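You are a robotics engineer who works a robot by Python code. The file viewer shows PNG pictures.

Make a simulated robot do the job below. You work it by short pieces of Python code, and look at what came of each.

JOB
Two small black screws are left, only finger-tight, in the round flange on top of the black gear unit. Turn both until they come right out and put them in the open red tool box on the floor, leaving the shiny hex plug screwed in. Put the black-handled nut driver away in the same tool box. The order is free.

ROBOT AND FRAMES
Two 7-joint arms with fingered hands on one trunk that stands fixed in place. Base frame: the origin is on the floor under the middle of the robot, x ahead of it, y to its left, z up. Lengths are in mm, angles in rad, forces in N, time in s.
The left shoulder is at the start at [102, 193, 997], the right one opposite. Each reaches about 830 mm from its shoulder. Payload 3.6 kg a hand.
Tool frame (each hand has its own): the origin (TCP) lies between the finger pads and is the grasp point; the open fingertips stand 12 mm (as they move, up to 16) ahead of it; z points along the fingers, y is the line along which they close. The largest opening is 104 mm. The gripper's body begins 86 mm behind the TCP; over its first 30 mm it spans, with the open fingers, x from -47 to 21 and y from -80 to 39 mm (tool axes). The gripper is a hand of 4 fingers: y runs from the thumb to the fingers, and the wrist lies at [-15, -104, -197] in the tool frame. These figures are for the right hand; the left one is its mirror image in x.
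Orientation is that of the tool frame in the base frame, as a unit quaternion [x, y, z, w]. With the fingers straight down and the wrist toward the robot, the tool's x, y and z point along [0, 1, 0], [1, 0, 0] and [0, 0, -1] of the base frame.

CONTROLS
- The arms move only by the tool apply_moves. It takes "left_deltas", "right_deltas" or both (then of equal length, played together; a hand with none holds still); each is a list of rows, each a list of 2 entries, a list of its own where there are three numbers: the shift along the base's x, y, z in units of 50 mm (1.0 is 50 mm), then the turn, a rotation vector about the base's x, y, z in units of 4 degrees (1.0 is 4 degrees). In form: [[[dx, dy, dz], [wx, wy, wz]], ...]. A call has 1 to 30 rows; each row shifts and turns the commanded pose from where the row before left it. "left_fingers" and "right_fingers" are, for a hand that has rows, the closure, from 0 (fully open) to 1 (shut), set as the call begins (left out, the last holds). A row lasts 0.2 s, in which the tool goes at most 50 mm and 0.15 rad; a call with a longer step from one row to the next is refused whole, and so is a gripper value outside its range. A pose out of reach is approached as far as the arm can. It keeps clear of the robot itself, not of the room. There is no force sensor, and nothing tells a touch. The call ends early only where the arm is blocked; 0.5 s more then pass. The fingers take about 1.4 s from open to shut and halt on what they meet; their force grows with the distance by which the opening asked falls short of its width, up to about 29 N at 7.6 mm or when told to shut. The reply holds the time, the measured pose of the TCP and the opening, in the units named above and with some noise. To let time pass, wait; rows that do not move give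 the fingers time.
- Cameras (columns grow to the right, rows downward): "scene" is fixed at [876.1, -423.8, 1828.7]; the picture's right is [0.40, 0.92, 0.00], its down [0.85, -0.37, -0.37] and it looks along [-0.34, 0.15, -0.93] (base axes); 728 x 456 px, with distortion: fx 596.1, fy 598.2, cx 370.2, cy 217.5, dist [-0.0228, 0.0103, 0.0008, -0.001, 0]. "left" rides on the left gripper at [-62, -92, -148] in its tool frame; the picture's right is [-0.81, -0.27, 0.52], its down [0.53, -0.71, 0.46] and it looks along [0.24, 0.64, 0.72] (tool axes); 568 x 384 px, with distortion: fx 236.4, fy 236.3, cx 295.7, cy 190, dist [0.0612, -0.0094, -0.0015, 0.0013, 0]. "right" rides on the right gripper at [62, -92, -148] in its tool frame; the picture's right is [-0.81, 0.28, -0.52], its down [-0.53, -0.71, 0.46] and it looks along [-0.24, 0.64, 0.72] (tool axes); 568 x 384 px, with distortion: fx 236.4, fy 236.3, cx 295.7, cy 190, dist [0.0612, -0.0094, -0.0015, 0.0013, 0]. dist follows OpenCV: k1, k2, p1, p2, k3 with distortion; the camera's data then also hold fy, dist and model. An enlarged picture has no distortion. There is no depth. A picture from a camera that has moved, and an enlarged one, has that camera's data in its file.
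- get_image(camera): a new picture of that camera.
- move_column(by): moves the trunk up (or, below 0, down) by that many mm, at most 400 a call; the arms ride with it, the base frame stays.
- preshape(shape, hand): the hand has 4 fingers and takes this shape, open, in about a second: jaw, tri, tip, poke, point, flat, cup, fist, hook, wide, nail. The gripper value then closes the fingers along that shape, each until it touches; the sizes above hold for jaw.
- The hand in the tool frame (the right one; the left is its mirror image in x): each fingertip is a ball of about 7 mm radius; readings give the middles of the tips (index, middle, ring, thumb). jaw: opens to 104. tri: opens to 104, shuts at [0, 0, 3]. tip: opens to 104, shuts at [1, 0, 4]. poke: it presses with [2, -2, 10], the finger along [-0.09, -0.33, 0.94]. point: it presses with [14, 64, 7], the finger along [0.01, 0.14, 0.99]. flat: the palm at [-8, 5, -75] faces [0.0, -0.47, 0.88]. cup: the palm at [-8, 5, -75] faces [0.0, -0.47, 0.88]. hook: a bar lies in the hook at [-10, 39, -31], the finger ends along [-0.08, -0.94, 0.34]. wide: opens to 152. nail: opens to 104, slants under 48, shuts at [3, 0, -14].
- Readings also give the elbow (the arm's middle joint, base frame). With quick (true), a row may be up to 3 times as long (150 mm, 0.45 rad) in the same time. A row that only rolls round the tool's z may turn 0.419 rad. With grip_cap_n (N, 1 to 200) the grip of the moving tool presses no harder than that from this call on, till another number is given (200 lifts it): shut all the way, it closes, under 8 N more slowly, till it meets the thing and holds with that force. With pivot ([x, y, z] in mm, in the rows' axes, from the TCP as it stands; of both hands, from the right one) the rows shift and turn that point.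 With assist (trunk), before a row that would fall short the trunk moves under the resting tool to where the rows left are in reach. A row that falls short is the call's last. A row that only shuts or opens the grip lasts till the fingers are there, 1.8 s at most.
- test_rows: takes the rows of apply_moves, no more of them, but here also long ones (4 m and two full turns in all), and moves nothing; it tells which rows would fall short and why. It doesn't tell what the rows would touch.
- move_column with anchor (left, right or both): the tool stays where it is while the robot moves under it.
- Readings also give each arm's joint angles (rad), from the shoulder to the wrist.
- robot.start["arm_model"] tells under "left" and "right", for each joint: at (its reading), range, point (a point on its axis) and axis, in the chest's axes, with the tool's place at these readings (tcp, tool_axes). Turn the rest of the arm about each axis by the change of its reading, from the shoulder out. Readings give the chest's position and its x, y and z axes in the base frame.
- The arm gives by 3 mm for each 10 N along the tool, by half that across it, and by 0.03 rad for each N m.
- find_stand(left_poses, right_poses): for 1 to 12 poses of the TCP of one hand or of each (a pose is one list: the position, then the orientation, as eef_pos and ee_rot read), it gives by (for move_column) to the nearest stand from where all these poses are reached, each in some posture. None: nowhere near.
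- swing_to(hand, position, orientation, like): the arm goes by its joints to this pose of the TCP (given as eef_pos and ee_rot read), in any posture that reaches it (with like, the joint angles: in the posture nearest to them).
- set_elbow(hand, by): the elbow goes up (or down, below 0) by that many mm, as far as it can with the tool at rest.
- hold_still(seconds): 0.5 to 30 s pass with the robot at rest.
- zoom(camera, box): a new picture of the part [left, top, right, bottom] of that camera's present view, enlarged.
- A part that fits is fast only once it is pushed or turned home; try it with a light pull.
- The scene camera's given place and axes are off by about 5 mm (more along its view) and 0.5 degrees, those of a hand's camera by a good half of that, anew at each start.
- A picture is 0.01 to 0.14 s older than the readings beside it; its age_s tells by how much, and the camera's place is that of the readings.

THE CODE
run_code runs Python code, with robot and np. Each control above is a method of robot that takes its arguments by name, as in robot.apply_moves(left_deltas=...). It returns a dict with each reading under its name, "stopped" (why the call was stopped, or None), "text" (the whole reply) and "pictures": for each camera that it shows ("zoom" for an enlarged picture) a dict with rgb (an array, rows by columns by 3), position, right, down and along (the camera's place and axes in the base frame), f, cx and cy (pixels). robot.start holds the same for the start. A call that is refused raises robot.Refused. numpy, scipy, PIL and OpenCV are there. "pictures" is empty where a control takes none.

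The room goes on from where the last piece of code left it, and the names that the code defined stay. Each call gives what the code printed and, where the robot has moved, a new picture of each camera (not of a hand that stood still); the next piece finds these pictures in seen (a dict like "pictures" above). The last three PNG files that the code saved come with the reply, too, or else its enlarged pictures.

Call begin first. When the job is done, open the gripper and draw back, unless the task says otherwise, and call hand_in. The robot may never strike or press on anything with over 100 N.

Request:
begin()

```text
The code runs in /workdir/runs/start0.
time: 0.0
left_eef_pos: [482.5, 76.8, 887.3]
left_ee_rot: [0.707, 0.707, -0.001, 0.001]
left_grip_width: 103.7
left_shape: jaw
left_fingertips: [[-5.9, 58.3, 3.4], [11.4, 59.1, 4.2], [28.0, 60.5, -0.4], [-0.3, -58.8, 2.5]]
left_joint angles: [1.976, 0.583, -0.955, 2.272, 0.984, -2.011, 1.318]
left_elbow: [369.0, 345.8, 944.1]
right_eef_pos: [471.7, -341.3, 907.7]
right_ee_rot: [0.707, 0.707, 0.0, 0.0]
right_grip_width: 103.5
right_shape: jaw
right_fingertips: [[5.7, 57.9, 3.6], [-11.7, 58.9, 4.4], [-28.3, 59.5, 0.7], [0.4, -59.0, 2.2]]
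right_joint angles: [0.864, 1.97, -0.051, 2.182, 1.592, -0.941, 0.686]
right_elbow: [104.7, -479.0, 1120.2]
trunk travel left (down, up): [-225.0, 311.0]
chest position: [85.7, 0.3, 1009.3]
chest axes: [[0.7872, 0.0, -0.6166], [0.0, 1.0, 0.0], [0.6166, 0.0, 0.7872]]
at 0 s; pictures: scene, right, left
```

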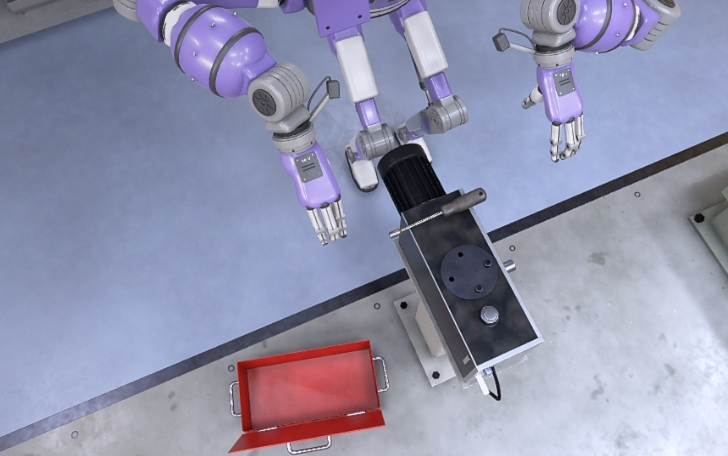

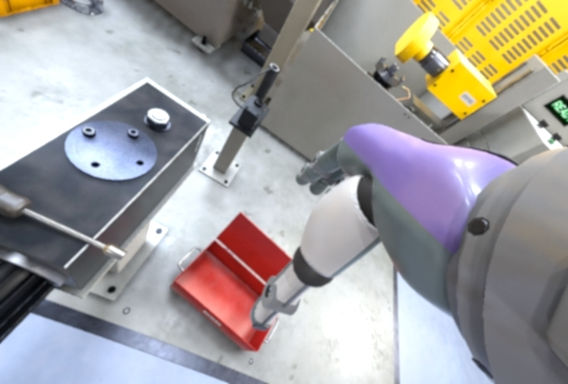

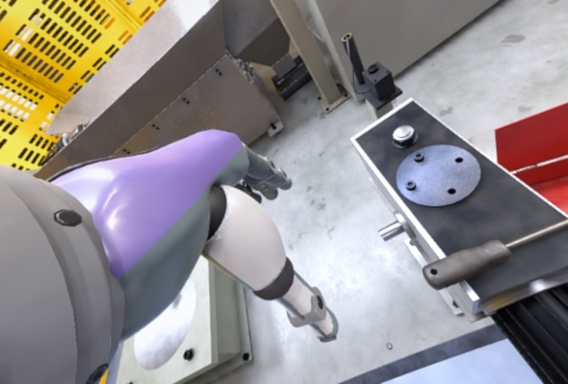

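```python
import numpy as np, json
from PIL import Image
print(robot.start.keys())
for k,v in robot.start['pictures'].items():
    print(k,{a:(b if a!='rgb' else b.shape) for a,b in v.items()})
print(robot.start['arm_model'])
z1=robot.zoom(camera='scene',box=[380,160,560,340])
print({a:(b if a!='rgb' else b.shape) for a,b in z1['pictures']['zoom'].items()})
z2=robot.zoom(camera='left',box=[370,100,520,250])
z3=robot.zoom(camera='right',box=[40,80,190,230])
print(z1['text'])
```

```text
dict_keys(['stopped', 'text', 'time', 'left_eef_pos', 'left_ee_rot', 'left_grip_width', 'left_shape', 'left_fingertips', 'left_joint angles', 'left_elbow', 'right_eef_pos', 'right_ee_rot', 'right_grip_width', 'right_shape', 'right_fingertips', 'right_joint angles', 'right_elbow', 'trunk travel left (down, up)', 'chest position', 'chest axes', 'pictures', 'arm_model'])
scene {'position': array([ 876.1, -423.8, 1828.7]), 'right': array([0.3951, 0.9186, 0.    ]), 'down': array([ 0.8518, -0.3664, -0.3745]), 'along': array([-0.344 ,  0.148 , -0.9272]), 'f': 596.1, 'cx': 370.2, 'cy': 217.5, 'fy': 598.2, 'dist': array([-0.0228,  0.0103,  0.0008, -0.001 ,  0.    ]), 'model': 'radial', 'age_s': 0.072, 'rgb': (456, 728, 3)}
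right {'position': array([ 379.2, -277.1, 1056.1]), 'right': array([ 0.2748, -0.81  ,  0.518 ]), 'down': array([-0.7138, -0.5329, -0.4545]), 'along': array([ 0.6442, -0.245 , -0.7247]), 'f': 236.4, 'cx': 295.7, 'cy': 190.0, 'fy': 236.3, 'dist': array([ 0.0612, -0.0094, -0.0015,  0.0013,  0.    ]), 'model': 'radial', 'age_s': 0.068, 'rgb': (384, 568, 3)}
left {'position': array([ 390.4,   15.9, 1034.7]), 'right': array([-0.2744, -0.8105, -0.5175]), 'down': array([-0.7132,  0.5325, -0.4559]), 'along': array([ 0.645 ,  0.244 , -0.7242]), 'f': 236.4, 'cx': 295.7, 'cy': 190.0, 'fy': 236.3, 'dist': array([ 0.0612, -0.0094, -0.0015,  0.0013,  0.    ]), 'model': 'radial', 'age_s': 0.091, 'rgb': (384, 568, 3)}
{'left': {'at': [1.97519, 0.58294, -0.95504, 2.27172, 0.98454, -2.0101, 1.3179], 'range': [[-1.15192, 2.96706], [-0.40143, 2.56563], [-2.56563, 2.56563], [0.03491, 2.51327], [-2.86234, 2.86234], [-2.00713, 2.00713], [-3.00197, 3.00197]], 'point': [[20.0, 124.6, 0.0], [20.0, 192.6, 0.0], [91.8, 244.1, 30.8], [264.9, 344.5, 123.1], [252.9, 263.2, 174.1], [183.8, 91.7, 238.5], [237.0, 91.7, 224.4]], 'axis': [[0.0, -1.0, 0.0], [-0.3935, 0.0, 0.9193], [-0.7675, -0.5505, -0.3285], [0.6136, -0.4822, -0.6253], [0.3529, 0.8759, -0.3291], [-0.249, -0.2511, -0.9354], [-0.9664, 0.0004, 0.2571]], 'slides': [False, False, False, False, False, False, False], 'tcp': [387.7, 76.6, 147.8], 'tool_axes': [[0.0002, 1.0, -0.0011], [0.7869, 0.0005, 0.617], [0.617, -0.001, -0.7869]]}, 'right': {'at': [0.86446, 1.97083, -0.05114, 2.18114, 1.59174, -0.94091, 0.68539], 'range': [[-1.15192, 2.96706], [-0.40143, 2.56563], [-2.56563, 2.56563], [0.03491, 2.51327], [-2.86234, 2.86234], [-2.00713, 2.00713], [-3.00197, 3.00197]], 'point': [[20.0, -124.6, 0.0], [20.0, -192.6, 0.0], [-7.7, -278.8, 23.7], [-52.5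, -480.6, 100.1], [19.2, -455.8, 160.1], [162.2, -355.6, 248.7], [215.3, -355.6, 234.6]], 'axis': [[0.0, -1.0, 0.0], [-0.649, 0.0, -0.7608], [-0.2962, -0.9211, 0.2527], [-0.6667, 0.3889, 0.6359], [0.7303, 0.5116, 0.4528], [0.1631, -0.7742, 0.6116], [0.9662, 0.0001, -0.2576]], 'slides': [False, False, False, False, False, False, False], 'tcp': [366.1, -340.6, 157.9], 'tool_axes': [[-0.0001, 1.0, 0.0], [0.7873, 0.0001, 0.6166], [0.6166, 0.0, -0.7873]]}}
{'position': array([ 876.1, -423.8, 1828.7]), 'right': array([0.3951, 0.9186, 0.    ]), 'down': array([ 0.8518, -0.3664, -0.3745]), 'along': array([-0.344 ,  0.148 , -0.9272]), 'f': 1502.2, 'cx': 111.4, 'cy': 144.9, 'age_s': 0.072, 'rgb': (453, 728, 3)}
2.52 times; it has an f, cx and cy of its own
at 0 s; pictures: 002_zoom.png, 003_zoom.png, 004_zoom.png
```

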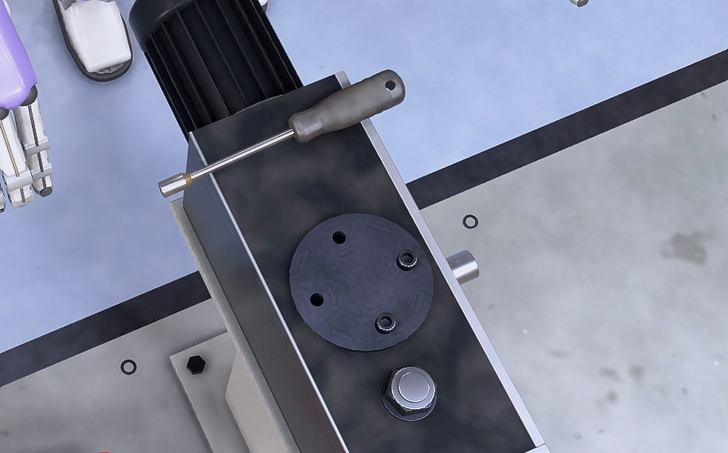

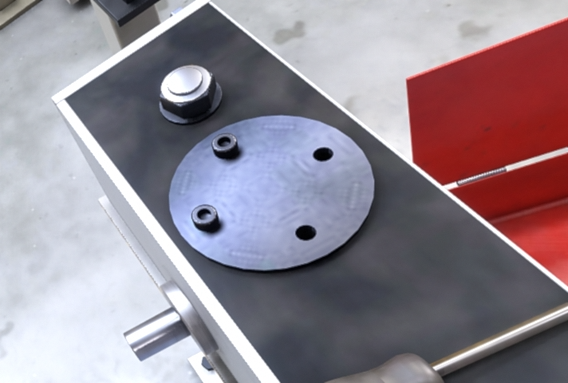

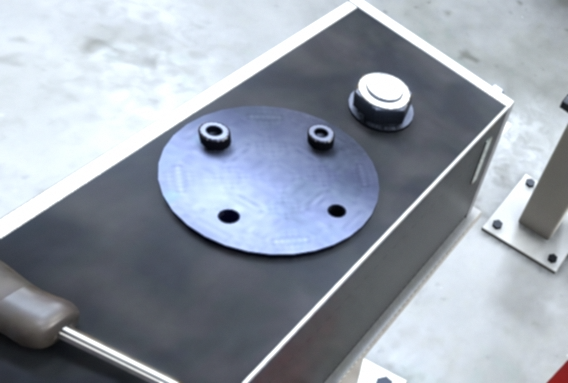

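```python
import cv2
from scipy.spatial.transform import Rotation as Rot
np.set_printoptions(precision=2,suppress=True,linewidth=150)
def ray(p,u,v):
    f=p['f']; fy=p.get('fy',f)
    if 'dist' in p and p['dist'] is not None:
        K=np.array([[f,0,p['cx']],[0,fy,p['cy']],[0,0,1.]])
        x,y=cv2.undistortPoints(np.array([[[u,v]]],float),K,np.array(p['dist'],float))[0,0]
    else:
        x,y=(u-p['cx'])/f,(v-p['cy'])/fy
    d=x*np.array(p['right'])+y*np.array(p['down'])+np.array(p['along'])
    return np.array(p['position'],float),d/np.linalg.norm(d)
def tri(*obs):
    A=np.zeros((3,3));b=np.zeros(3);R=[]
    for p,u,v in obs:
        o,d=ray(p,u,v);M=np.eye(3)-np.outer(d,d);A+=M;b+=M@o;R.append((o,M))
    X=np.linalg.solve(A,b)
    return X,np.array([np.linalg.norm(M@(X-o)) for o,M in R])
def onz(p,u,v,z):
    o,d=ray(p,u,v);return o+d*(z-o[2])/d[2]
def proj(p,X):
    X=np.array(X,float)-p['position'];c=np.array([X@p['right'],X@p['down'],X@p['along']])
    f=p['f'];fy=p.get('fy',f)
    if 'dist' in p and p['dist'] is not None:
        K=np.array([[f,0,p['cx']],[0,fy,p['cy']],[0,0,1.]])
        return cv2.projectPoints(c[None],np.zeros(3),np.zeros(3),K,np.array(p['dist'],float))[0][0,0]
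    return np.array([f*c[0]/c[2]+p['cx'],fy*c[1]/c[2]+p['cy']])
P1,P2,P3=[z['pictures']['zoom'] for z in (z1,z2,z3)]
for n,a,b,c in [('A near',(408,259),(205,213),(214,131)),('B far',(386,321),(225,142),(321,132)),('hole near',(339,237),(305,232),(229,216)),('hole far',(316,300),(323,154),(337,211)),('plug',(412,385),(187,79),(382,85))]:
    print(n,tri((P1,*a),(P2,*b),(P3,*c)),tri((P2,*b),(P3,*c)))
z4=robot.zoom(camera='scene',box=[440,240,520,330])
z5=robot.zoom(camera='scene',box=[210,320,410,456])
z6=robot.zoom(camera='scene',box=[380,175,500,250])
```

```text
A near (array([619.52, -46.92, 625.65]), array([4.19, 4.82, 2.07])) (array([613.12, -49.85, 634.19]), array([0.53, 0.53]))
B far (array([660.67, -88.84, 627.09]), array([3.88, 4.61, 1.21])) (array([654.7 , -90.89, 633.95]), array([1.15, 1.15]))
hole near (array([576.94, -88.68, 615.61]), array([4.18, 4.36, 1.15])) (array([572.49, -90.74, 622.17]), array([0.7, 0.7]))
hole far (array([ 619.02, -131.11,  615.55]), array([4.17, 4.41, 1.09])) (array([ 613.91, -132.57,  622.13]), array([0.75, 0.75]))
plug (array([718.05, -96.75, 640.38]), array([3.56, 4.81, 2.61])) (array([709.09, -98.38, 649.42]), array([0.73, 0.73]))
at 0 s; pictures: 005_zoom.png, 006_zoom.png, 007_zoom.png
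```

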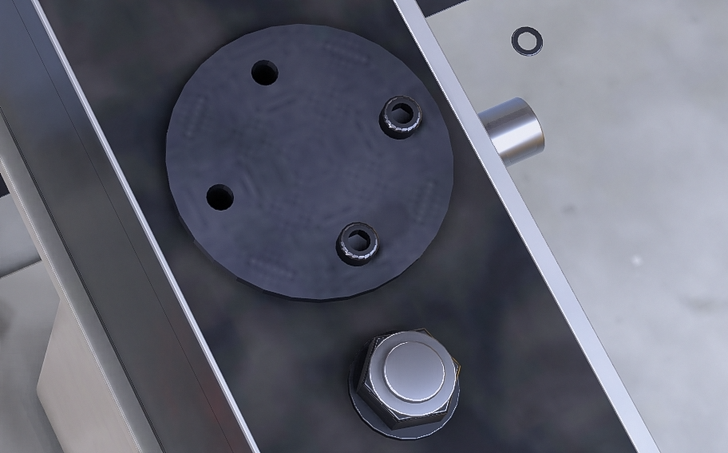

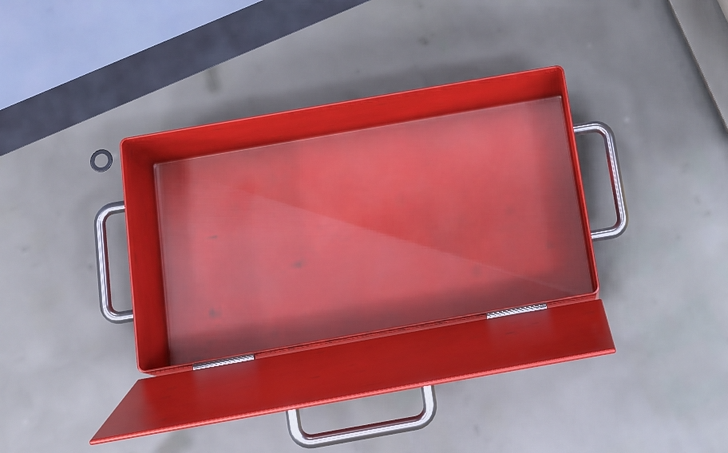

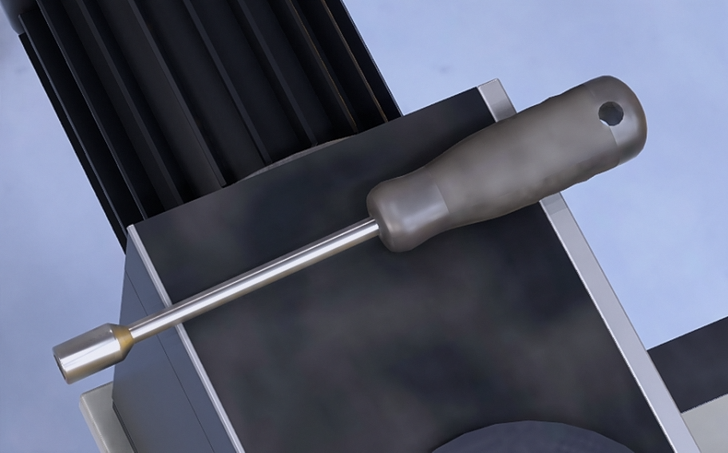

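```python
P4,P5,P6=[z['pictures']['zoom'] for z in (z4,z5,z6)]
print(P4['f'],P5['f'],P6['f'])
zz=robot.zoom(camera='right',box=[150,190,330,370]);P7=zz['pictures']['zoom']
zz=robot.zoom(camera='right',box=[0,160,150,290]);P8=zz['pictures']['zoom']
zz=robot.zoom(camera='left',box=[400,190,568,320]);P9=zz['pictures']['zoom']
for uv in [(153,163),(561,97),(590,290),(167,365)]: print(onz(P5,*uv,3))
for uv in [(121,139),(563,66),(598,292),(138,372)]: print(onz(P5,*uv,100))
```

```text
3004.4 1984.2 3608.5
[ 501.13 -665.77    3.  ]
[ 592.17 -305.19    3.  ]
[ 756.73 -348.08    3.  ]
[ 668.73 -710.14    3.  ]
[ 491.14 -671.57  100.  ]
[ 583.46 -299.38  100.  ]
[ 767.16 -346.62  100.  ]
[ 675.48 -718.55  100.  ]
at 0 s; pictures: 008_zoom.png, 009_zoom.png, 010_zoom.png
```

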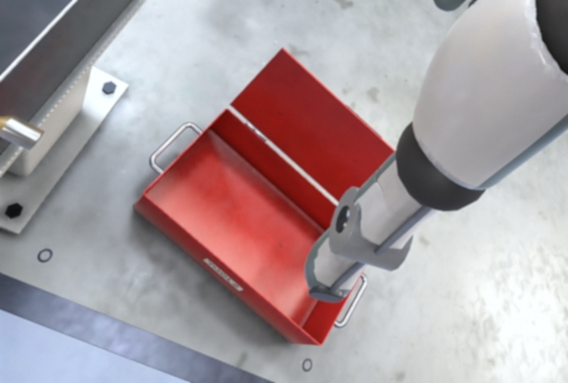

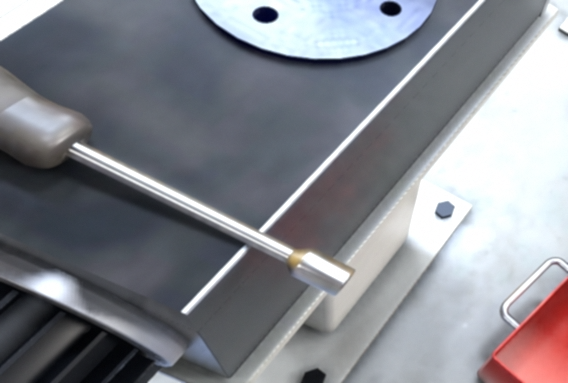

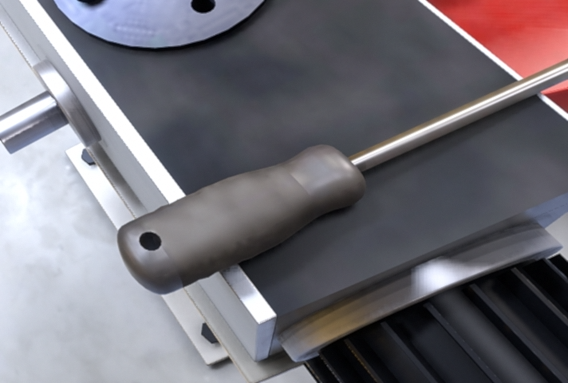

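```python
print('shank/handle junction',tri((P6,375,227),(P8,72,150),(P9,357,161)),tri((P8,72,150),(P9,357,161)))
print('tip',tri((P6,60,365),(P8,343,282)))
print('hole',tri((P6,612,113),(P9,149,240)))
print('box corners top',tri((P5,563,66),(P7,135,205)),tri((P5,121,139),(P7,322,345)),tri((P5,598,292),(P7,226,110)))
print('lid',tri((P5,615,350),(P7,283,47)))
print('gear corners',tri((P2,54,100),(P3,356,1)), tri((P1,349,72),(P9,276,317)), tri((P1,191,133),(P8,182,314)))
for z in (615,620,625,630,635):
    print(z,onz(P9,149,240,z+17),onz(P9,357,161,z),onz(P8,72,150,z),onz(P8,343,282,z))
def Rq(q): return Rot.from_quat(q)
def down(yaw):  # fingers down, yaw in degrees about base z
    return Rot.from_euler('z',yaw,degrees=True)*Rot.from_matrix(np.array([[0,1,0],[1,0,0],[0,0,-1.]]).T)
def pose(p,R): return list(map(float,p))+list(map(float,R.as_quat()))
for z in (300,200,150,100,60):
  for yaw in (-60,-30,0):
    try:
        r=robot.find_stand(right_poses=[pose([620,-470,z],down(yaw))])
        print(z,yaw,r['text'])
    except Exception as e: print(e)
```

```text
shank/handle junction (array([473.92, -85.93, 623.17]), array([7.01, 3.09, 6.29])) (array([468.96, -88.76, 633.42]), array([0.22, 0.22]))
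tip (array([ 475.48, -205.63,  597.79]), array([1.34, 1.34]))
hole (array([477.  ,   7.07, 640.06]), array([4.32, 4.32]))
box corners top (array([ 570.98, -302.01,   38.27]), array([7.35, 7.35])) (array([ 489.37, -674.94,  112.36]), array([6.64, 6.64])) (array([ 765.3 , -351.04,   91.26]), array([4.98, 4.98]))
lid (array([ 820.67, -363.94,  298.95]), array([3.74, 3.74]))
gear corners (array([803.47, -15.58, 612.24]), array([0.24, 0.24])) (array([437.38, -15.91, 614.38]), array([10.68, 10.68])) (array([ 434.56, -157.53,  590.92]), array([1., 1.]))
615 [476.1    3.35 632.  ] [472.33 -93.55 615.  ] [473.1  -80.54 615.  ] [ 471.76 -209.62  615.  ]
620 [475.03   3.51 637.  ] [471.35 -92.25 620.  ] [472.04 -82.77 620.  ] [ 470.71 -210.38  620.  ]
625 [473.97   3.67 642.  ] [470.38 -90.94 625.  ] [470.97 -85.   625.  ] [ 469.66 -211.15  625.  ]
630 [472.91   3.82 647.  ] [469.4  -89.64 630.  ] [469.91 -87.22 630.  ] [ 468.61 -211.91  630.  ]
635 [471.84   3.98 652.  ] [468.43 -88.33 635.  ] [468.84 -89.45 635.  ] [ 467.56 -212.68  635.  ]
300 -60 by: -200.0
300 -30 by: -200.0
300 0 by: -200.0
200 -60 by: None
200 -30 by: None
200 0 by: None
150 -60 by: None
150 -30 by: None
150 0 by: None
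100 -60 by: None
100 -30 by: None
100 0 by: None
60 -60 by: None
60 -30 by: None
60 0 by: None
at 0 s; pictures: scene
```

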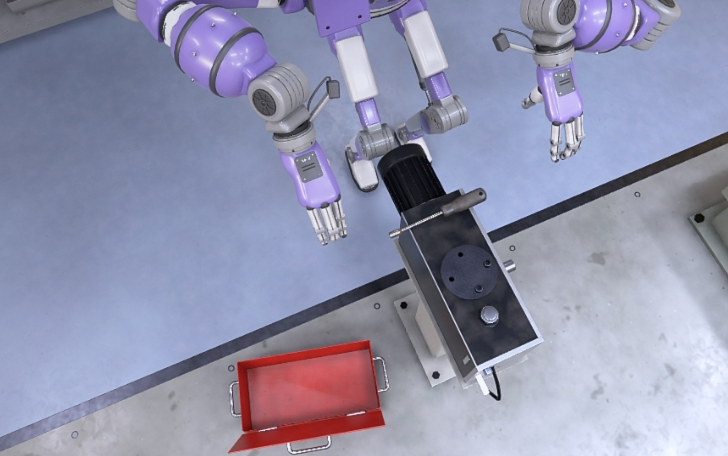

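```python
import time
def lean(yaw,t):  # lean the fingers outward (away from the robot) by t degrees
    return Rot.from_euler('z',yaw,degrees=True)*Rot.from_euler('y',-t,degrees=True)*down(0)
t0=time.time()
for xy in [(600,-400),(600,-470)]:
 for yaw in (-15,-35):
  for t in (-15,0,15):
    out=[]
    for z in (260,230,200,170,140):
        r=robot.find_stand(right_poses=[pose([*xy,z],lean(yaw,t))])
        out.append((z,r.get('by')))
        if r.get('by') is None: break
    print(xy,yaw,t,out)
print(time.time()-t0)
```

```text
(600, -400) -15 -15 [(260, -200.0), (230, -200.0), (200, None)]
(600, -400) -15 0 [(260, -200.0), (230, -200.0), (200, -200.0), (170, None)]
(600, -400) -15 15 [(260, -200.0), (230, -200.0), (200, -200.0), (170, -200.0), (140, None)]
(600, -400) -35 -15 [(260, -200.0), (230, -200.0), (200, -200.0), (170, None)]
(600, -400) -35 0 [(260, -200.0), (230, -200.0), (200, -200.0), (170, -200.0), (140, None)]
(600, -400) -35 15 [(260, -200.0), (230, -200.0), (200, -200.0), (170, -200.0), (140, None)]
(600, -470) -15 -15 [(260, -200.0), (230, None)]
(600, -470) -15 0 [(260, -200.0), (230, -200.0), (200, None)]
(600, -470) -15 15 [(260, -200.0), (230, -200.0), (200, None)]
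(600, -470) -35 -15 [(260, -200.0), (230, None)]
(600, -470) -35 0 [(260, -200.0), (230, -200.0), (200, -200.0), (170, None)]
(600, -470) -35 15 [(260, -200.0), (230, -200.0), (200, -200.0), (170, None)]
3.0862133502960205
at 0 s; pictures: scene
```

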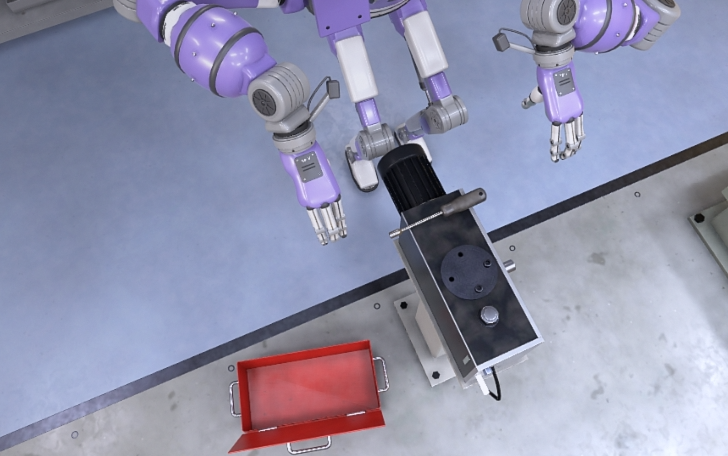

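```python
Z=[[0,0,0],[0,0,0]]
last=robot.start
def show(r,h='right'):
    print(r['stopped'],'t',r['time'],h,r[h+'_eef_pos'],r[h+'_ee_rot'],'w',r[h+'_grip_width'],r[h+'_fingertips'],'q',r[h+'_joint angles'])
for sh in ('tri','nail','tip'):
    r=robot.preshape(shape=sh,hand='right'); print(sh); show(r)
    for c in (0.6,0.75,0.85):
        r=robot.apply_moves(right_deltas=[Z]*3,right_fingers=c); print(c,r['right_grip_width'],r['right_fingertips'], list(r['pictures'].keys()))
    zz=robot.zoom(camera='right',box=[200,120,420,330])
print(r['text'])
```

```text
tri
None t 0.9 right [471.7, -341.3, 907.7] [0.707, 0.707, 0.0, 0.0] w 102.1 [[9.2, 58.5, 3.2], [-8.6, 59.6, 4.3], [-24.8, -6.9, -49.7], [0.4, -59.0, 2.2]] q [0.864, 1.97, -0.051, 2.182, 1.592, -0.941, 0.686]
0.6 41.7 [[9.5, 28.0, 4.0], [-7.9, 27.6, 4.1], [-24.9, -7.0, -55.0], [0.6, -29.3, 3.5]] []
0.75 26.3 [[8.5, 20.4, 3.4], [-9.1, 20.0, 4.1], [-26.1, -6.8, -55.7], [-0.5, -21.1, 3.3]] []
0.85 15.4 [[8.3, 14.9, 4.2], [-8.7, 15.5, 3.6], [-25.3, -6.5, -55.6], [-0.5, -15.7, 2.6]] []
nail
None t 6.7 right [471.7, -341.3, 907.7] [0.707, 0.707, 0.0, 0.0] w 92.9 [[0.3, 59.1, 2.4], [-8.7, -4.2, -43.0], [-25.3, -6.5, -55.6], [0.0, -58.2, 1.4]] q [0.864, 1.97, -0.051, 2.182, 1.592, -0.941, 0.686]
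0.6 41.7 [[1.5, 27.8, -13.6], [-9.8, -3.2, -46.8], [-25.3, -6.5, -55.6], [1.3, -29.2, -15.1]] []
0.75 25.7 [[2.3, 20.9, -13.2], [-9.8, -3.2, -46.8], [-25.3, -6.5, -55.6], [2.3, -20.8, -14.6]] []
0.85 16.1 [[2.5, 15.1, -13.7], [-9.8, -3.2, -46.8], [-25.3, -6.5, -55.6], [3.0, -16.3, -14.3]] []
tip
None t 12.4 right [471.7, -341.3, 907.7] [0.707, 0.707, 0.0, 0.0] w 100.3 [[-0.6, 58.0, 2.2], [-9.8, -3.2, -46.8], [-25.3, -6.5, -55.6], [0.5, -58.4, 2.1]] q [0.864, 1.97, -0.051, 2.182, 1.592, -0.941, 0.686]
0.6 41.7 [[-0.6, 27.5, 4.2], [-9.8, -3.2, -46.8], [-25.3, -6.5, -55.6], [0.1, -29.1, 3.0]] []
0.75 25.8 [[-0.2, 19.8, 4.5], [-9.8, -3.2, -46.8], [-25.3, -6.5, -55.6], [-0.3, -20.6, 2.6]] []
0.85 16.4 [[0.6, 14.1, 3.6], [-9.8, -3.2, -46.8], [-25.3, -6.5, -55.6], [-0.3, -14.6, 3.1]] []
time: 17.6
left_eef_pos: [482.5, 76.8, 887.3]
left_ee_rot: [0.707, 0.707, -0.001, 0.001]
left_grip_width: 103.7
left_shape: jaw
left_fingertips: [[-5.9, 58.3, 3.4], [11.4, 59.1, 4.2], [28.0, 60.5, -0.4], [-0.3, -58.8, 2.5]]
left_joint angles: [1.976, 0.583, -0.955, 2.272, 0.984, -2.011, 1.318]
left_elbow: [369.0, 345.8, 944.1]
right_eef_pos: [471.7, -341.3, 907.7]
right_ee_rot: [0.707, 0.707, 0.0, 0.0]
right_grip_width: 16.4
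right_shape: tip
right_fingertips: [[0.6, 14.1, 3.6], [-9.8, -3.2, -46.8], [-25.3, -6.5, -55.6], [-0.3, -14.6, 3.1]]
right_joint angles: [0.864, 1.97, -0.051, 2.182, 1.592, -0.941, 0.686]
right_elbow: [106.7, -481.7, 1121.9]
right joints allow a turn about the tool's z of: [2.618, -3.316]
trunk travel left (down, up): [-225.0, 311.0]
chest position: [85.7, 0.3, 1009.3]
chest axes: [[0.7872, 0.0, -0.6167], [0.0, 1.0, 0.0], [0.6167, 0.0, 0.7872]]
at 18 s; pictures: scene, right, 076_zoom.png, 081_zoom.png, 086_zoom.png
```

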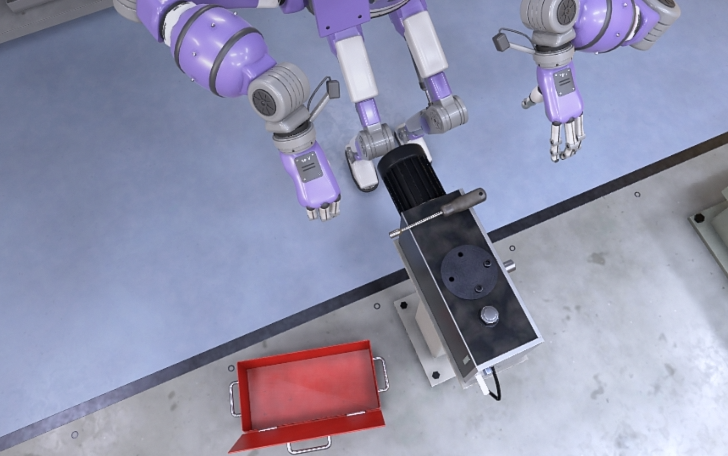

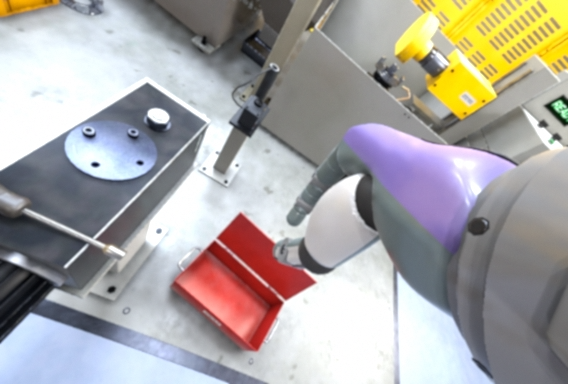

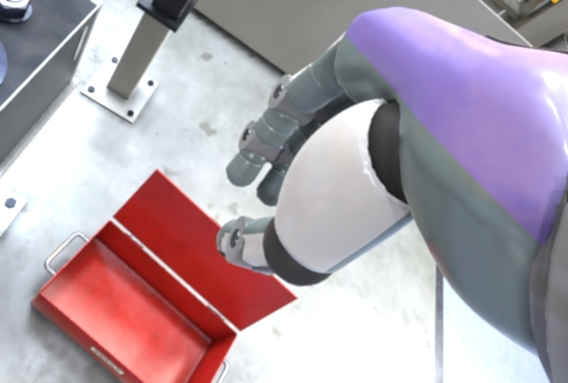

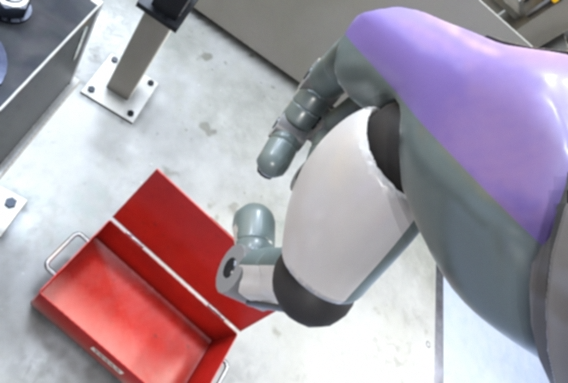

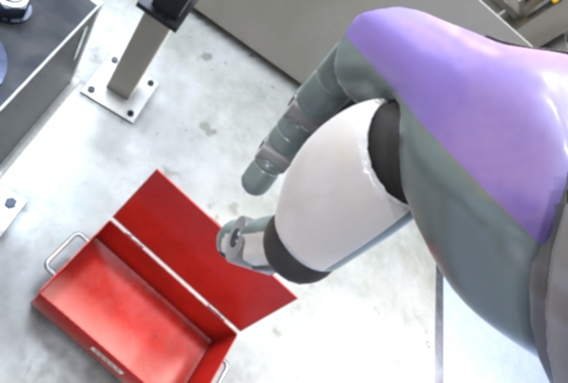

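```python
S={'r':r}
def upd(r): S['r']=r; return r
def cur(h='right'):
    r=S['r']; return np.array(r[h+'_eef_pos'],float),Rot.from_quat(r[h+'_ee_rot'])
def rows_between(p0,R0,p1,R1,step=30,astep=6,nmin=1):
    d=np.array(p1,float)-p0; w=(R1*R0.inv()).as_rotvec(degrees=True)
    n=max(nmin,int(np.ceil(np.linalg.norm(d)/step)),int(np.ceil(np.linalg.norm(w)/astep)))
    return [[list(map(float,d/n/50)),list(map(float,w/n/4))] for _ in range(n)]
def play(rows,h='right',**kw):
    r=None
    for i in range(0,len(rows),30):
        r=upd(robot.apply_moves(**{h+'_deltas':rows[i:i+30]},**kw))
        if r['stopped']: print('STOPPED',r['stopped']); break
    return r
def goto(p=None,R=None,h='right',step=30,astep=6,f=None,**kw):
    p0,R0=cur(h)
    p=p0 if p is None else p; R=R0 if R is None else R
    if f is not None: kw[h+'_fingers']=f
    return play(rows_between(p0,R0,p,R,step,astep),h,**kw)
def test(p,R,h='right'):
    p0,R0=cur(h)
    return robot.test_rows(**{h+'_deltas':rows_between(p0,R0,p,R,50,8)})['text']
print(test([500,200,887],down(0),'left'))
print(test([470,-60,760],down(0)))
r=goto([500,200,887],down(0),'left'); show(r,'left')
r=upd(robot.preshape(shape='jaw',hand='right'))
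r=goto([470,-100,800],down(0),f=0.3); show(r)
r=goto([470,-47,730],down(0)); show(r)
print(r['text'])
```

```text
every row is in reach
left fingertips at the last pose, as now bent (base frame): [[558.0, 194.0, 884.0], [559.0, 211.0, 883.0], [560.0, 228.0, 887.0], [441.0, 200.0, 885.0]]
every row is in reach
right fingertips at the last pose, as now bent (base frame): [[485.0, -59.0, 757.0], [466.0, -68.0, 808.0], [463.0, -84.0, 816.0], [455.0, -59.0, 758.0]]
None t 19.0 left [499.9, 200.3, 887.1] [0.707, 0.707, -0.001, 0.001] w 103.7 [[-5.9, 58.3, 3.4], [11.4, 59.1, 4.2], [28.0, 60.5, -0.4], [-0.3, -58.8, 2.5]] q [2.012, 1.068, -0.981, 2.271, 1.15, -1.655, 1.065]
None t 22.4 right [469.5, -98.9, 800.8] [0.708, 0.706, -0.001, 0.001] w 73.2 [[5.6, 42.3, 4.7], [-11.7, 43.0, 4.1], [-26.8, 44.4, 0.0], [0.4, -44.1, 3.4]] q [-0.284, 2.48, 0.909, 2.391, 1.028, -1.147, 1.857]
None t 23.5 right [473.1, -49.1, 728.7] [0.707, 0.707, -0.002, 0.0] w 73.2 [[5.6, 42.3, 4.7], [-11.7, 43.0, 4.1], [-26.8, 44.4, 0.0], [0.4, -44.1, 3.4]] q [-0.845, 2.566, 1.222, 2.274, 0.763, -1.435, 1.845]
time: 23.5
left_eef_pos: [500.1, 200.1, 887.0]
left_ee_rot: [0.707, 0.707, 0.0, 0.0]
left_grip_width: 103.7
left_shape: jaw
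left_fingertips: [[-5.9, 58.3, 3.4], [11.4, 59.1, 4.2], [28.0, 60.5, -0.4], [-0.3, -58.8, 2.5]]
left_joint angles: [2.025, 1.075, -1.016, 2.271, 1.143, -1.637, 1.072]
left_elbow: [270.9, 455.1, 979.8]
right_eef_pos: [473.1, -49.1, 728.7]
right_ee_rot: [0.707, 0.707, -0.002, 0.0]
right_grip_width: 73.2
right_shape: jaw
right_fingertips: [[5.6, 42.3, 4.7], [-11.7, 43.0, 4.1], [-26.8, 44.4, 0.0], [0.4, -44.1, 3.4]]
right_joint angles: [-0.845, 2.566, 1.222, 2.274, 0.763, -1.435, 1.845]
right_elbow: [379.5, -339.7, 1006.6]
right joints allow a turn about the tool's z of: [0.0, -1.047]
trunk travel left (down, up): [-225.0, 311.0]
chest position: [85.6, 0.1, 1013.2]
chest axes: [[0.7894, 0.0, -0.6139], [0.0, 1.0, -0.0001], [0.6139, 0.0, 0.7894]]
at 23 s; pictures: scene, right, left
```

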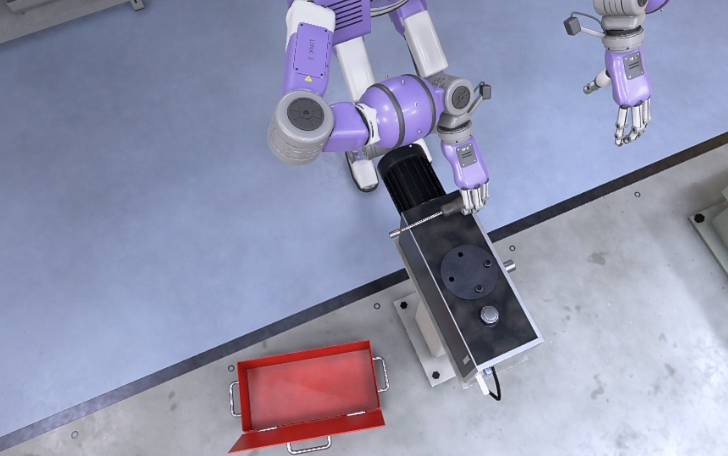

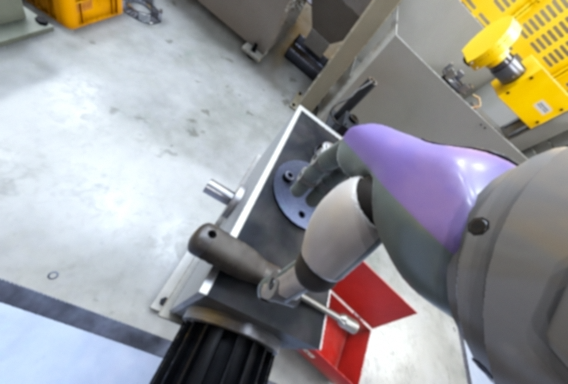

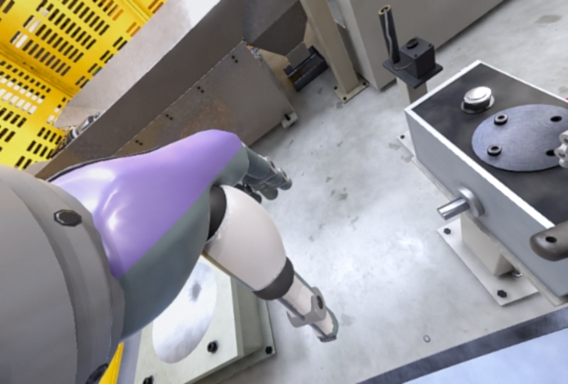

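```python
Pa=robot.zoom(camera='right',box=[170,200,380,350])['pictures']['zoom']
Pb=robot.zoom(camera='left',box=[400,60,568,290])['pictures']['zoom']
print(test([470,-47,631],down(0)))
print(test([470,-47,631],lean(0,-10)))
print(test([470,-47,631],lean(0,10)))
AM=robot.start['arm_model']
def fk(q,h='right',chest=None):
    m=AM[h];T=np.eye(4);pts=[]
    for i in range(7):
        a=np.array(m['axis'][i]);a=a/np.linalg.norm(a);p=np.array(m['point'][i])
        pts.append(T[:3,:3]@p+T[:3,3])
        Ri=Rot.from_rotvec(a*(q[i]-m['at'][i])).as_matrix();Ti=np.eye(4);Ti[:3,:3]=Ri;Ti[:3,3]=p-Ri@p;T=T@Ti
    p=T[:3,:3]@np.array(m['tcp'])+T[:3,3];R=T[:3,:3]@np.array(m['tool_axes']).T
    if chest is None: chest=(np.array(S['r']['chest position']),np.array(S['r']['chest axes']).T)
    c,C=chest
    return c+C@p,Rot.from_matrix(C@R),[c+C@x for x in pts]
p,R,pts=fk(S['r']['right_joint angles']);print(p,R.as_quat(),np.array(pts))
```

```text
every row is in reach
right fingertips at the last pose, as now bent (base frame): [[510.0, -39.0, 628.0], [510.0, -56.0, 628.0], [511.0, -72.0, 632.0], [423.0, -45.0, 628.0]]
every row is in reach
right fingertips at the last pose, as now bent (base frame): [[509.0, -39.0, 620.0], [509.0, -56.0, 620.0], [511.0, -72.0, 624.0], [423.0, -45.0, 636.0]]
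right hand would fall short: row 2 (row 2: joint 1, 2 at its end (1 is at the shoulder); short by 25.0 mm and 0.052 rad; another posture of the arm reaches the last pose; with assist the robot looks for a place from which the rows are in reach)
right fingertips at the last pose, as now bent (base frame): [[510.0, -39.0, 635.0], [510.0, -56.0, 635.0], [511.0, -72.0, 639.0], [424.0, -45.0, 621.0]]
[472.03 -47.08 728.99] [ 0.71  0.71 -0.   -0.  ] [[ 101.39 -124.5  1000.93]
 [ 101.39 -192.5  1000.94]
 [ 179.74 -243.44 1005.98]
 [ 378.09 -339.45 1008.9 ]
 [ 394.35 -248.78  979.39]
 [ 367.92  -62.13  926.44]
 [ 400.92  -62.06  882.51]]
at 23 s; pictures: scene, 095_zoom.png, 096_zoom.png
```

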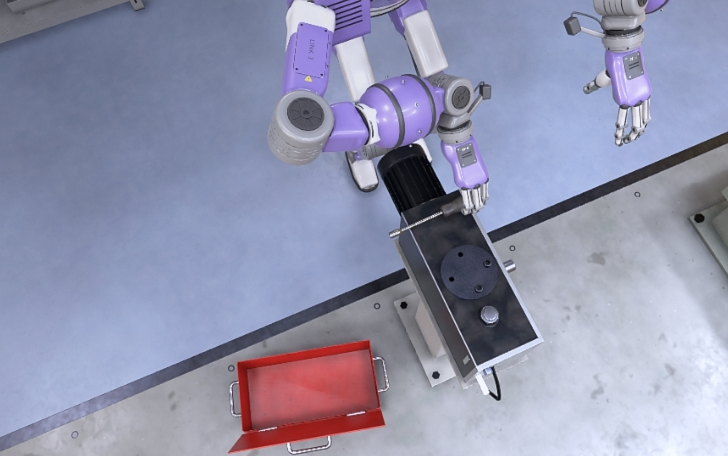

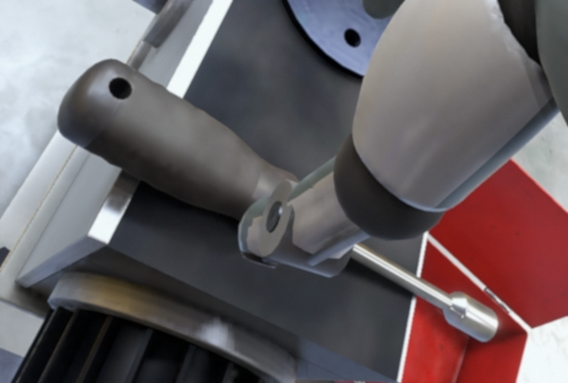

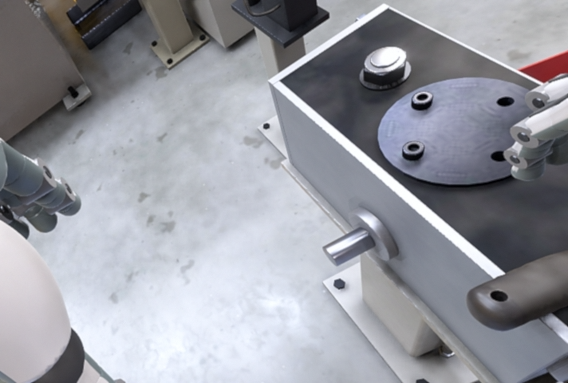

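```python
print('hole',tri((Pa,120,87),(Pb,498,296),(P9,149,240)),tri((Pa,120,87),(Pb,498,296)))
print('tip',tri((Pa,490,330),(P8,343,282)))
print('socket neck',tri((Pa,447,304),(P8,293,259)))
print('corner rear-left',tri((Pa,88,236),(P9,276,317)))
print('corner far-left',tri((Pb,269,81),(P2,54,100),(P3,356,1)))
print('corner far-right',tri((Pb,384,4),(P2,207,0),(P3,513,101)))
print('A',tri((Pb,413,147),(P2,205,213),(P3,214,131)))
print('B',tri((Pb,422,97),(P2,225,142),(P3,321,132)))
print('hole far',tri((Pb,505,101),(P2,323,154),(P3,337,211),(Pa,352,37)))
from PIL import ImageDraw
def overlay(p,pts,name,col=(255,255,0),r=2):
    im=Image.fromarray(p['rgb']);d=ImageDraw.Draw(im)
    for X in pts:
        u,v=proj(p,X);d.ellipse([u-r,v-r,u+r,v+r],outline=col)
    im.save(name)
ax=[[470+ (y+88)*0.02,y,631] for y in range(-210,21,10)]
overlay(Pa,ax,'a.png');overlay(P9,ax,'b.png');overlay(P8,ax,'c.png')
```

```text
hole (array([471.69,   3.62, 653.97]), array([1.97, 1.49, 0.49])) (array([472.18,   3.15, 652.77]), array([1.71, 1.71]))
tip (array([ 469.79, -210.55,  620.19]), array([0.87, 0.87]))
socket neck (array([ 471.12, -184.97,  617.58]), array([0.18, 0.18]))
corner rear-left (array([429.76, -19.83, 625.21]), array([2.84, 2.84]))
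corner far-left (array([802.95, -15.9 , 613.16]), array([0.59, 0.38, 0.51]))
corner far-right (array([ 801.14, -164.92,  616.12]), array([0.27, 2.97, 2.76]))
A (array([613.2 , -49.56, 633.23]), array([0.85, 0.44, 0.93]))
B (array([654.62, -90.75, 633.3 ]), array([0.87, 0.76, 1.57]))
hole far (array([ 616.32, -128.33,  602.07]), array([14.55, 11.78,  8.28, 30.21]))
at 23 s; pictures: a.png, b.png, c.png
```

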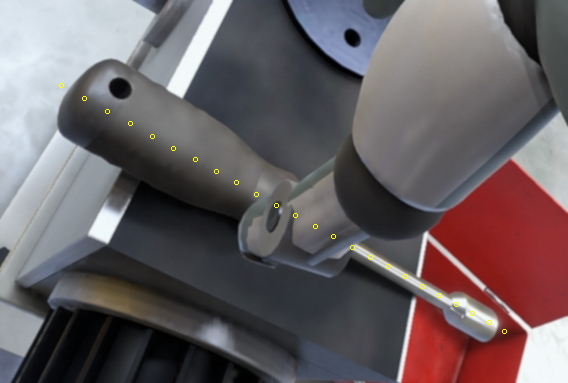

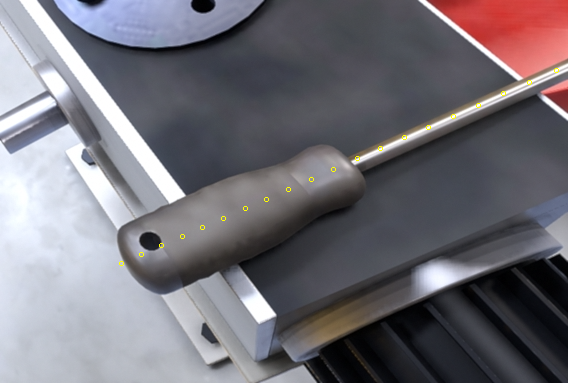

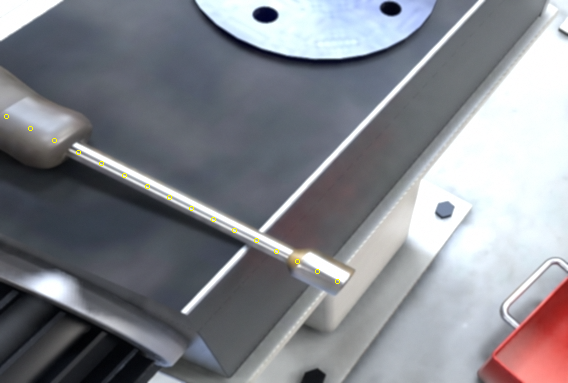

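```python
r=goto([471,-45,670],down(0),step=20); show(r)
r=goto([471,-45,645],down(0),step=10); show(r)
r=goto([471,-45,632.5],down(0),step=5); show(r)
print(r['text'])
Pa=robot.zoom(camera='right',box=[190,140,400,330])['pictures']['zoom']
Pb=robot.zoom(camera='left',box=[468,160,568,300])['pictures']['zoom']
```

```text
None t 24.5 right [469.0, -42.6, 671.2] [0.707, 0.707, 0.003, -0.002] w 73.2 [[5.6, 42.3, 4.7], [-11.7, 43.0, 4.1], [-26.8, 44.4, 0.0], [0.4, -44.1, 3.4]] q [-1.086, 2.562, 1.279, 2.218, 0.562, -1.473, 1.805]
None t 25.9 right [469.5, -46.5, 645.5] [0.707, 0.707, -0.002, -0.001] w 73.2 [[5.6, 42.3, 4.7], [-11.7, 43.0, 4.1], [-26.8, 44.4, 0.0], [0.4, -44.1, 3.4]] q [-1.162, 2.56, 1.274, 2.166, 0.494, -1.447, 1.784]
None t 26.9 right [469.5, -46.6, 644.7] [0.707, 0.707, -0.002, -0.001] w 73.2 [[5.6, 42.3, 4.7], [-11.7, 43.0, 4.1], [-26.8, 44.4, 0.0], [0.4, -44.1, 3.4]] q [-1.162, 2.559, 1.274, 2.168, 0.492, -1.447, 1.784]
time: 26.9
left_eef_pos: [499.6, 200.1, 887.1]
left_ee_rot: [0.707, 0.707, -0.001, 0.001]
left_grip_width: 103.7
left_shape: jaw
left_fingertips: [[-5.9, 58.3, 3.4], [11.4, 59.1, 4.2], [28.0, 60.5, -0.4], [-0.3, -58.8, 2.5]]
left_joint angles: [2.035, 1.073, -1.009, 2.271, 1.154, -1.644, 1.072]
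left_elbow: [272.5, 455.5, 982.7]
right_eef_pos: [469.5, -46.6, 644.7]
right_ee_rot: [0.707, 0.707, -0.002, -0.001]
right_grip_width: 73.2
right_shape: jaw
right_fingertips: [[5.6, 42.3, 4.7], [-11.7, 43.0, 4.1], [-26.8, 44.4, 0.0], [0.4, -44.1, 3.4]]
right_joint angles: [-1.162, 2.559, 1.274, 2.168, 0.492, -1.447, 1.784]
right_elbow: [365.3, -342.3, 918.7]
right hand out of reach, approached as far as the arm can: row 1 (row 1: joint 1, 2 at its end (1 is at the shoulder); short by 5.0 mm and 0.0 rad)
right joints allow a turn about the tool's z of: [0.0, -1.222]
trunk travel left (down, up): [-225.0, 311.0]
chest position: [85.8, 0.1, 1010.8]
chest axes: [[0.7875, 0.0, -0.6164], [0.0, 1.0, 0.0], [0.6164, 0.0, 0.7875]]
at 27 s; pictures: scene, right, 104_zoom.png, 105_zoom.png
```

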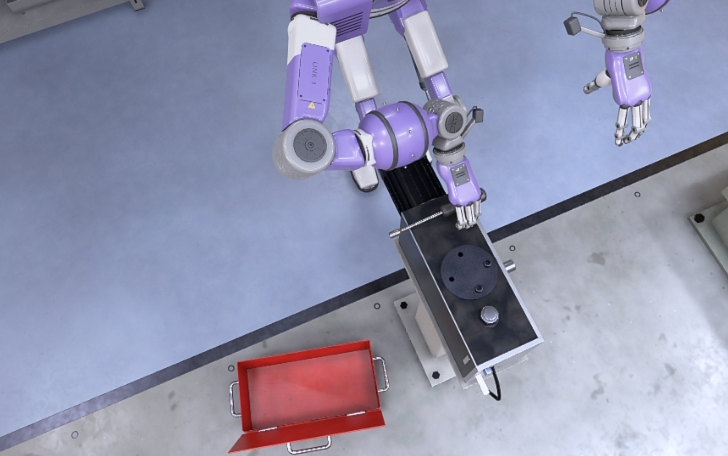

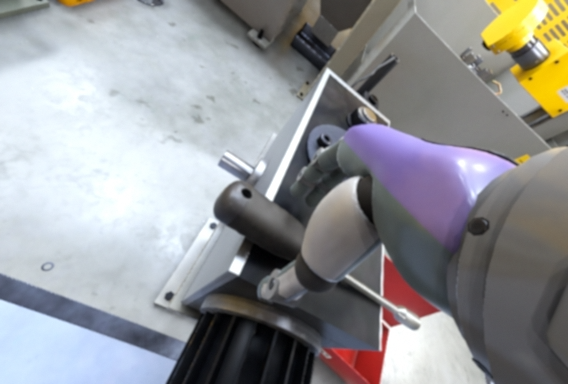

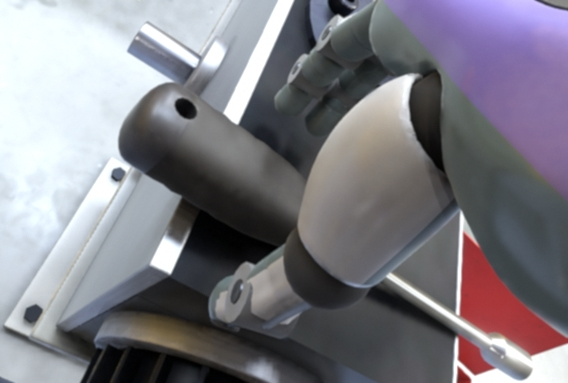

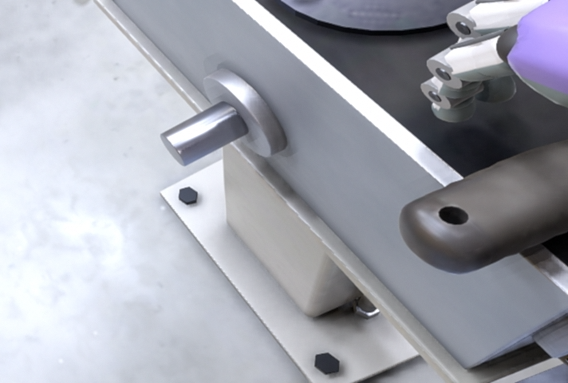

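```python
r=goto([472,-60,700],down(0),step=15); show(r)
r=goto([490,-200,780],down(0),step=30); show(r)
from scipy.optimize import least_squares
LO=np.array(AM['right']['range'])[:,0];HI=np.array(AM['right']['range'])[:,1]
def ik(p,R,q0,h='right',chest=None,w=0.5,margin=0.03,qref=None):
    qref=np.array(q0 if qref is None else qref)
    def f(q):
        pp,RR,_=fk(q,h,chest)
        return np.r_[pp-p,(RR*R.inv()).as_rotvec()*200,w*(q-qref)]
    s=least_squares(f,np.clip(q0,LO+margin+1e-3,HI-margin-1e-3),bounds=(LO+margin,HI-margin),max_nfev=60)
    e=f(s.x);return s.x,np.linalg.norm(e[:6])
rng=np.random.default_rng(0)
def sols(p,R,n=20,h='right',chest=None):
    out=[]
    for i in range(n):
        q,e=ik(np.array(p,float),R,rng.uniform(LO,HI),h,chest,w=0.3,qref=(LO+HI)/2)
        if e<1: out.append((min((q-LO).min(),(HI-q).min()),q,fk(q,h,chest)[2][3]))
    out.sort(key=lambda x:-x[0]);return out
for o in sols([471,-45,632],down(0)): print(np.round(o[0],2),o[1],o[2])
```

```text
None t 28.1 right [473.0, -61.1, 701.8] [0.706, 0.709, 0.001, 0.0] w 73.2 [[5.6, 42.3, 4.7], [-11.7, 43.0, 4.1], [-26.8, 44.4, 0.0], [0.4, -44.1, 3.4]] q [-0.935, 2.513, 1.22, 2.269, 0.658, -1.422, 1.817]
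None t 29.8 right [489.8, -199.9, 776.7] [0.706, 0.709, 0.001, -0.001] w 73.2 [[5.6, 42.3, 4.7], [-11.7, 43.0, 4.1], [-26.8, 44.4, 0.0], [0.4, -44.1, 3.4]] q [-0.668, 1.981, 1.222, 2.356, 0.908, -1.206, 1.351]
0.37 [ 1.73  0.61 -1.64  2.15  0.38 -1.52  1.61] [ 342.61 -346.52  863.27]
0.36 [ 1.31  0.55 -1.18  2.15  0.2  -1.63  1.24] [ 281.17 -331.99  778.41]
0.36 [ 0.71 -0.   -0.48  2.15 -0.26 -1.6   0.4 ] [ 144.87 -178.87  685.8 ]
0.36 [ 0.71 -0.01 -0.48  2.15 -0.27 -1.6   0.39] [ 143.76 -176.73  685.76]
0.35 [ 1.14  0.47 -1.    2.15  0.11 -1.66  1.07] [ 251.47 -312.67  747.06]
0.34 [ 0.99  0.37 -0.83  2.15  0.   -1.67  0.89] [ 219.6  -284.14  719.65]
0.22 [ 0.63 -0.18 -0.37  2.15 -0.36 -1.54  0.2 ] [ 121.55 -127.1   690.23]
0.14 [ 1.85  0.59 -1.76  2.15 -2.72  1.48 -1.44] [ 356.24 -343.44  886.97]
0.12 [ 1.77  0.6  -1.68  2.15 -2.75  1.51 -1.5 ] [ 347.03 -345.8   870.64]
0.09 [ 1.7   0.61 -1.61  2.15 -2.77  1.53 -1.55] [ 338.79 -346.77  856.92]
0.03 [ 0.67 -0.08 -0.43  2.15  2.83  1.58 -2.83] [ 133.59 -155.58  686.42]
at 30 s; pictures: scene, right
```

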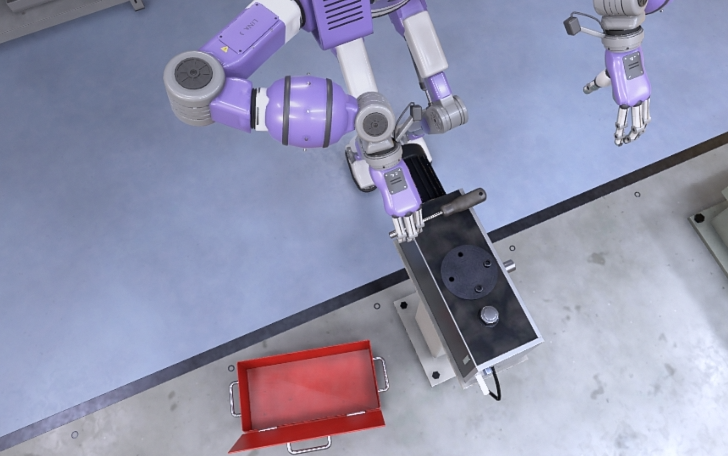

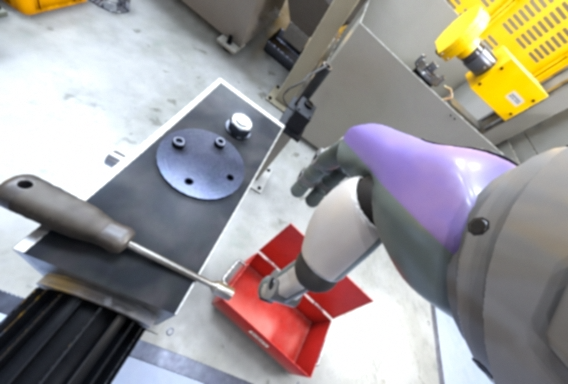

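```python
r=goto([520,-330,800],down(0),step=30); show(r)
q0=np.array(r['right_joint angles'])
q1,e=ik(np.array([520,-330,800.]),down(0),[1.6,1.1,-1.0,2.2,1.0,-1.3,1.0]);print(q1,e)
for s in np.linspace(0,1,9):
    p,R,pts=fk(q0+(q1-q0)*s);print(p,pts[3],pts[5])
```

```text
None t 31.2 right [518.7, -328.5, 801.6] [0.709, 0.705, 0.003, 0.002] w 73.2 [[5.6, 42.3, 4.7], [-11.7, 43.0, 4.1], [-26.8, 44.4, 0.0], [0.4, -44.1, 3.4]] q [-0.536, 1.7, 1.18, 2.115, 1.145, -1.031, 0.805]
[ 1.64  1.42 -0.92  2.11  1.12 -1.16  0.73] 0.0011438687044446538
[ 521.27 -329.24  801.6 ] [ 170.3  -498.39 1010.04] [ 414.99 -344.15  997.9 ]
[ 515.03 -352.78  806.25] [ 156.58 -500.87 1013.46] [ 408.01 -357.79 1002.64]
[ 508.47 -370.14  807.56] [ 144.48 -502.82 1010.96] [ 401.39 -369.57 1003.98]
[ 503.32 -379.68  805.8 ] [ 136.05 -504.06 1003.8 ] [ 396.53 -377.74 1002.38]
[ 500.97 -380.86  802.14] [ 132.76 -504.47  993.9 ] [ 394.58 -381.05  998.94]
[ 502.05 -374.34  798.27] [ 135.23 -503.98  983.56] [ 396.07 -378.93  995.24]
[ 506.27 -361.87  795.89] [ 143.25 -502.61  975.17] [ 400.76 -371.53  992.92]
[ 512.66 -346.03  796.27] [ 155.7  -500.46  970.88] [ 407.68 -359.71  993.34]
[ 520. -330.  800.] [ 170.75 -497.66  972.32] [ 415.45 -344.98  997.22]
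at 31 s; pictures: scene, right
```

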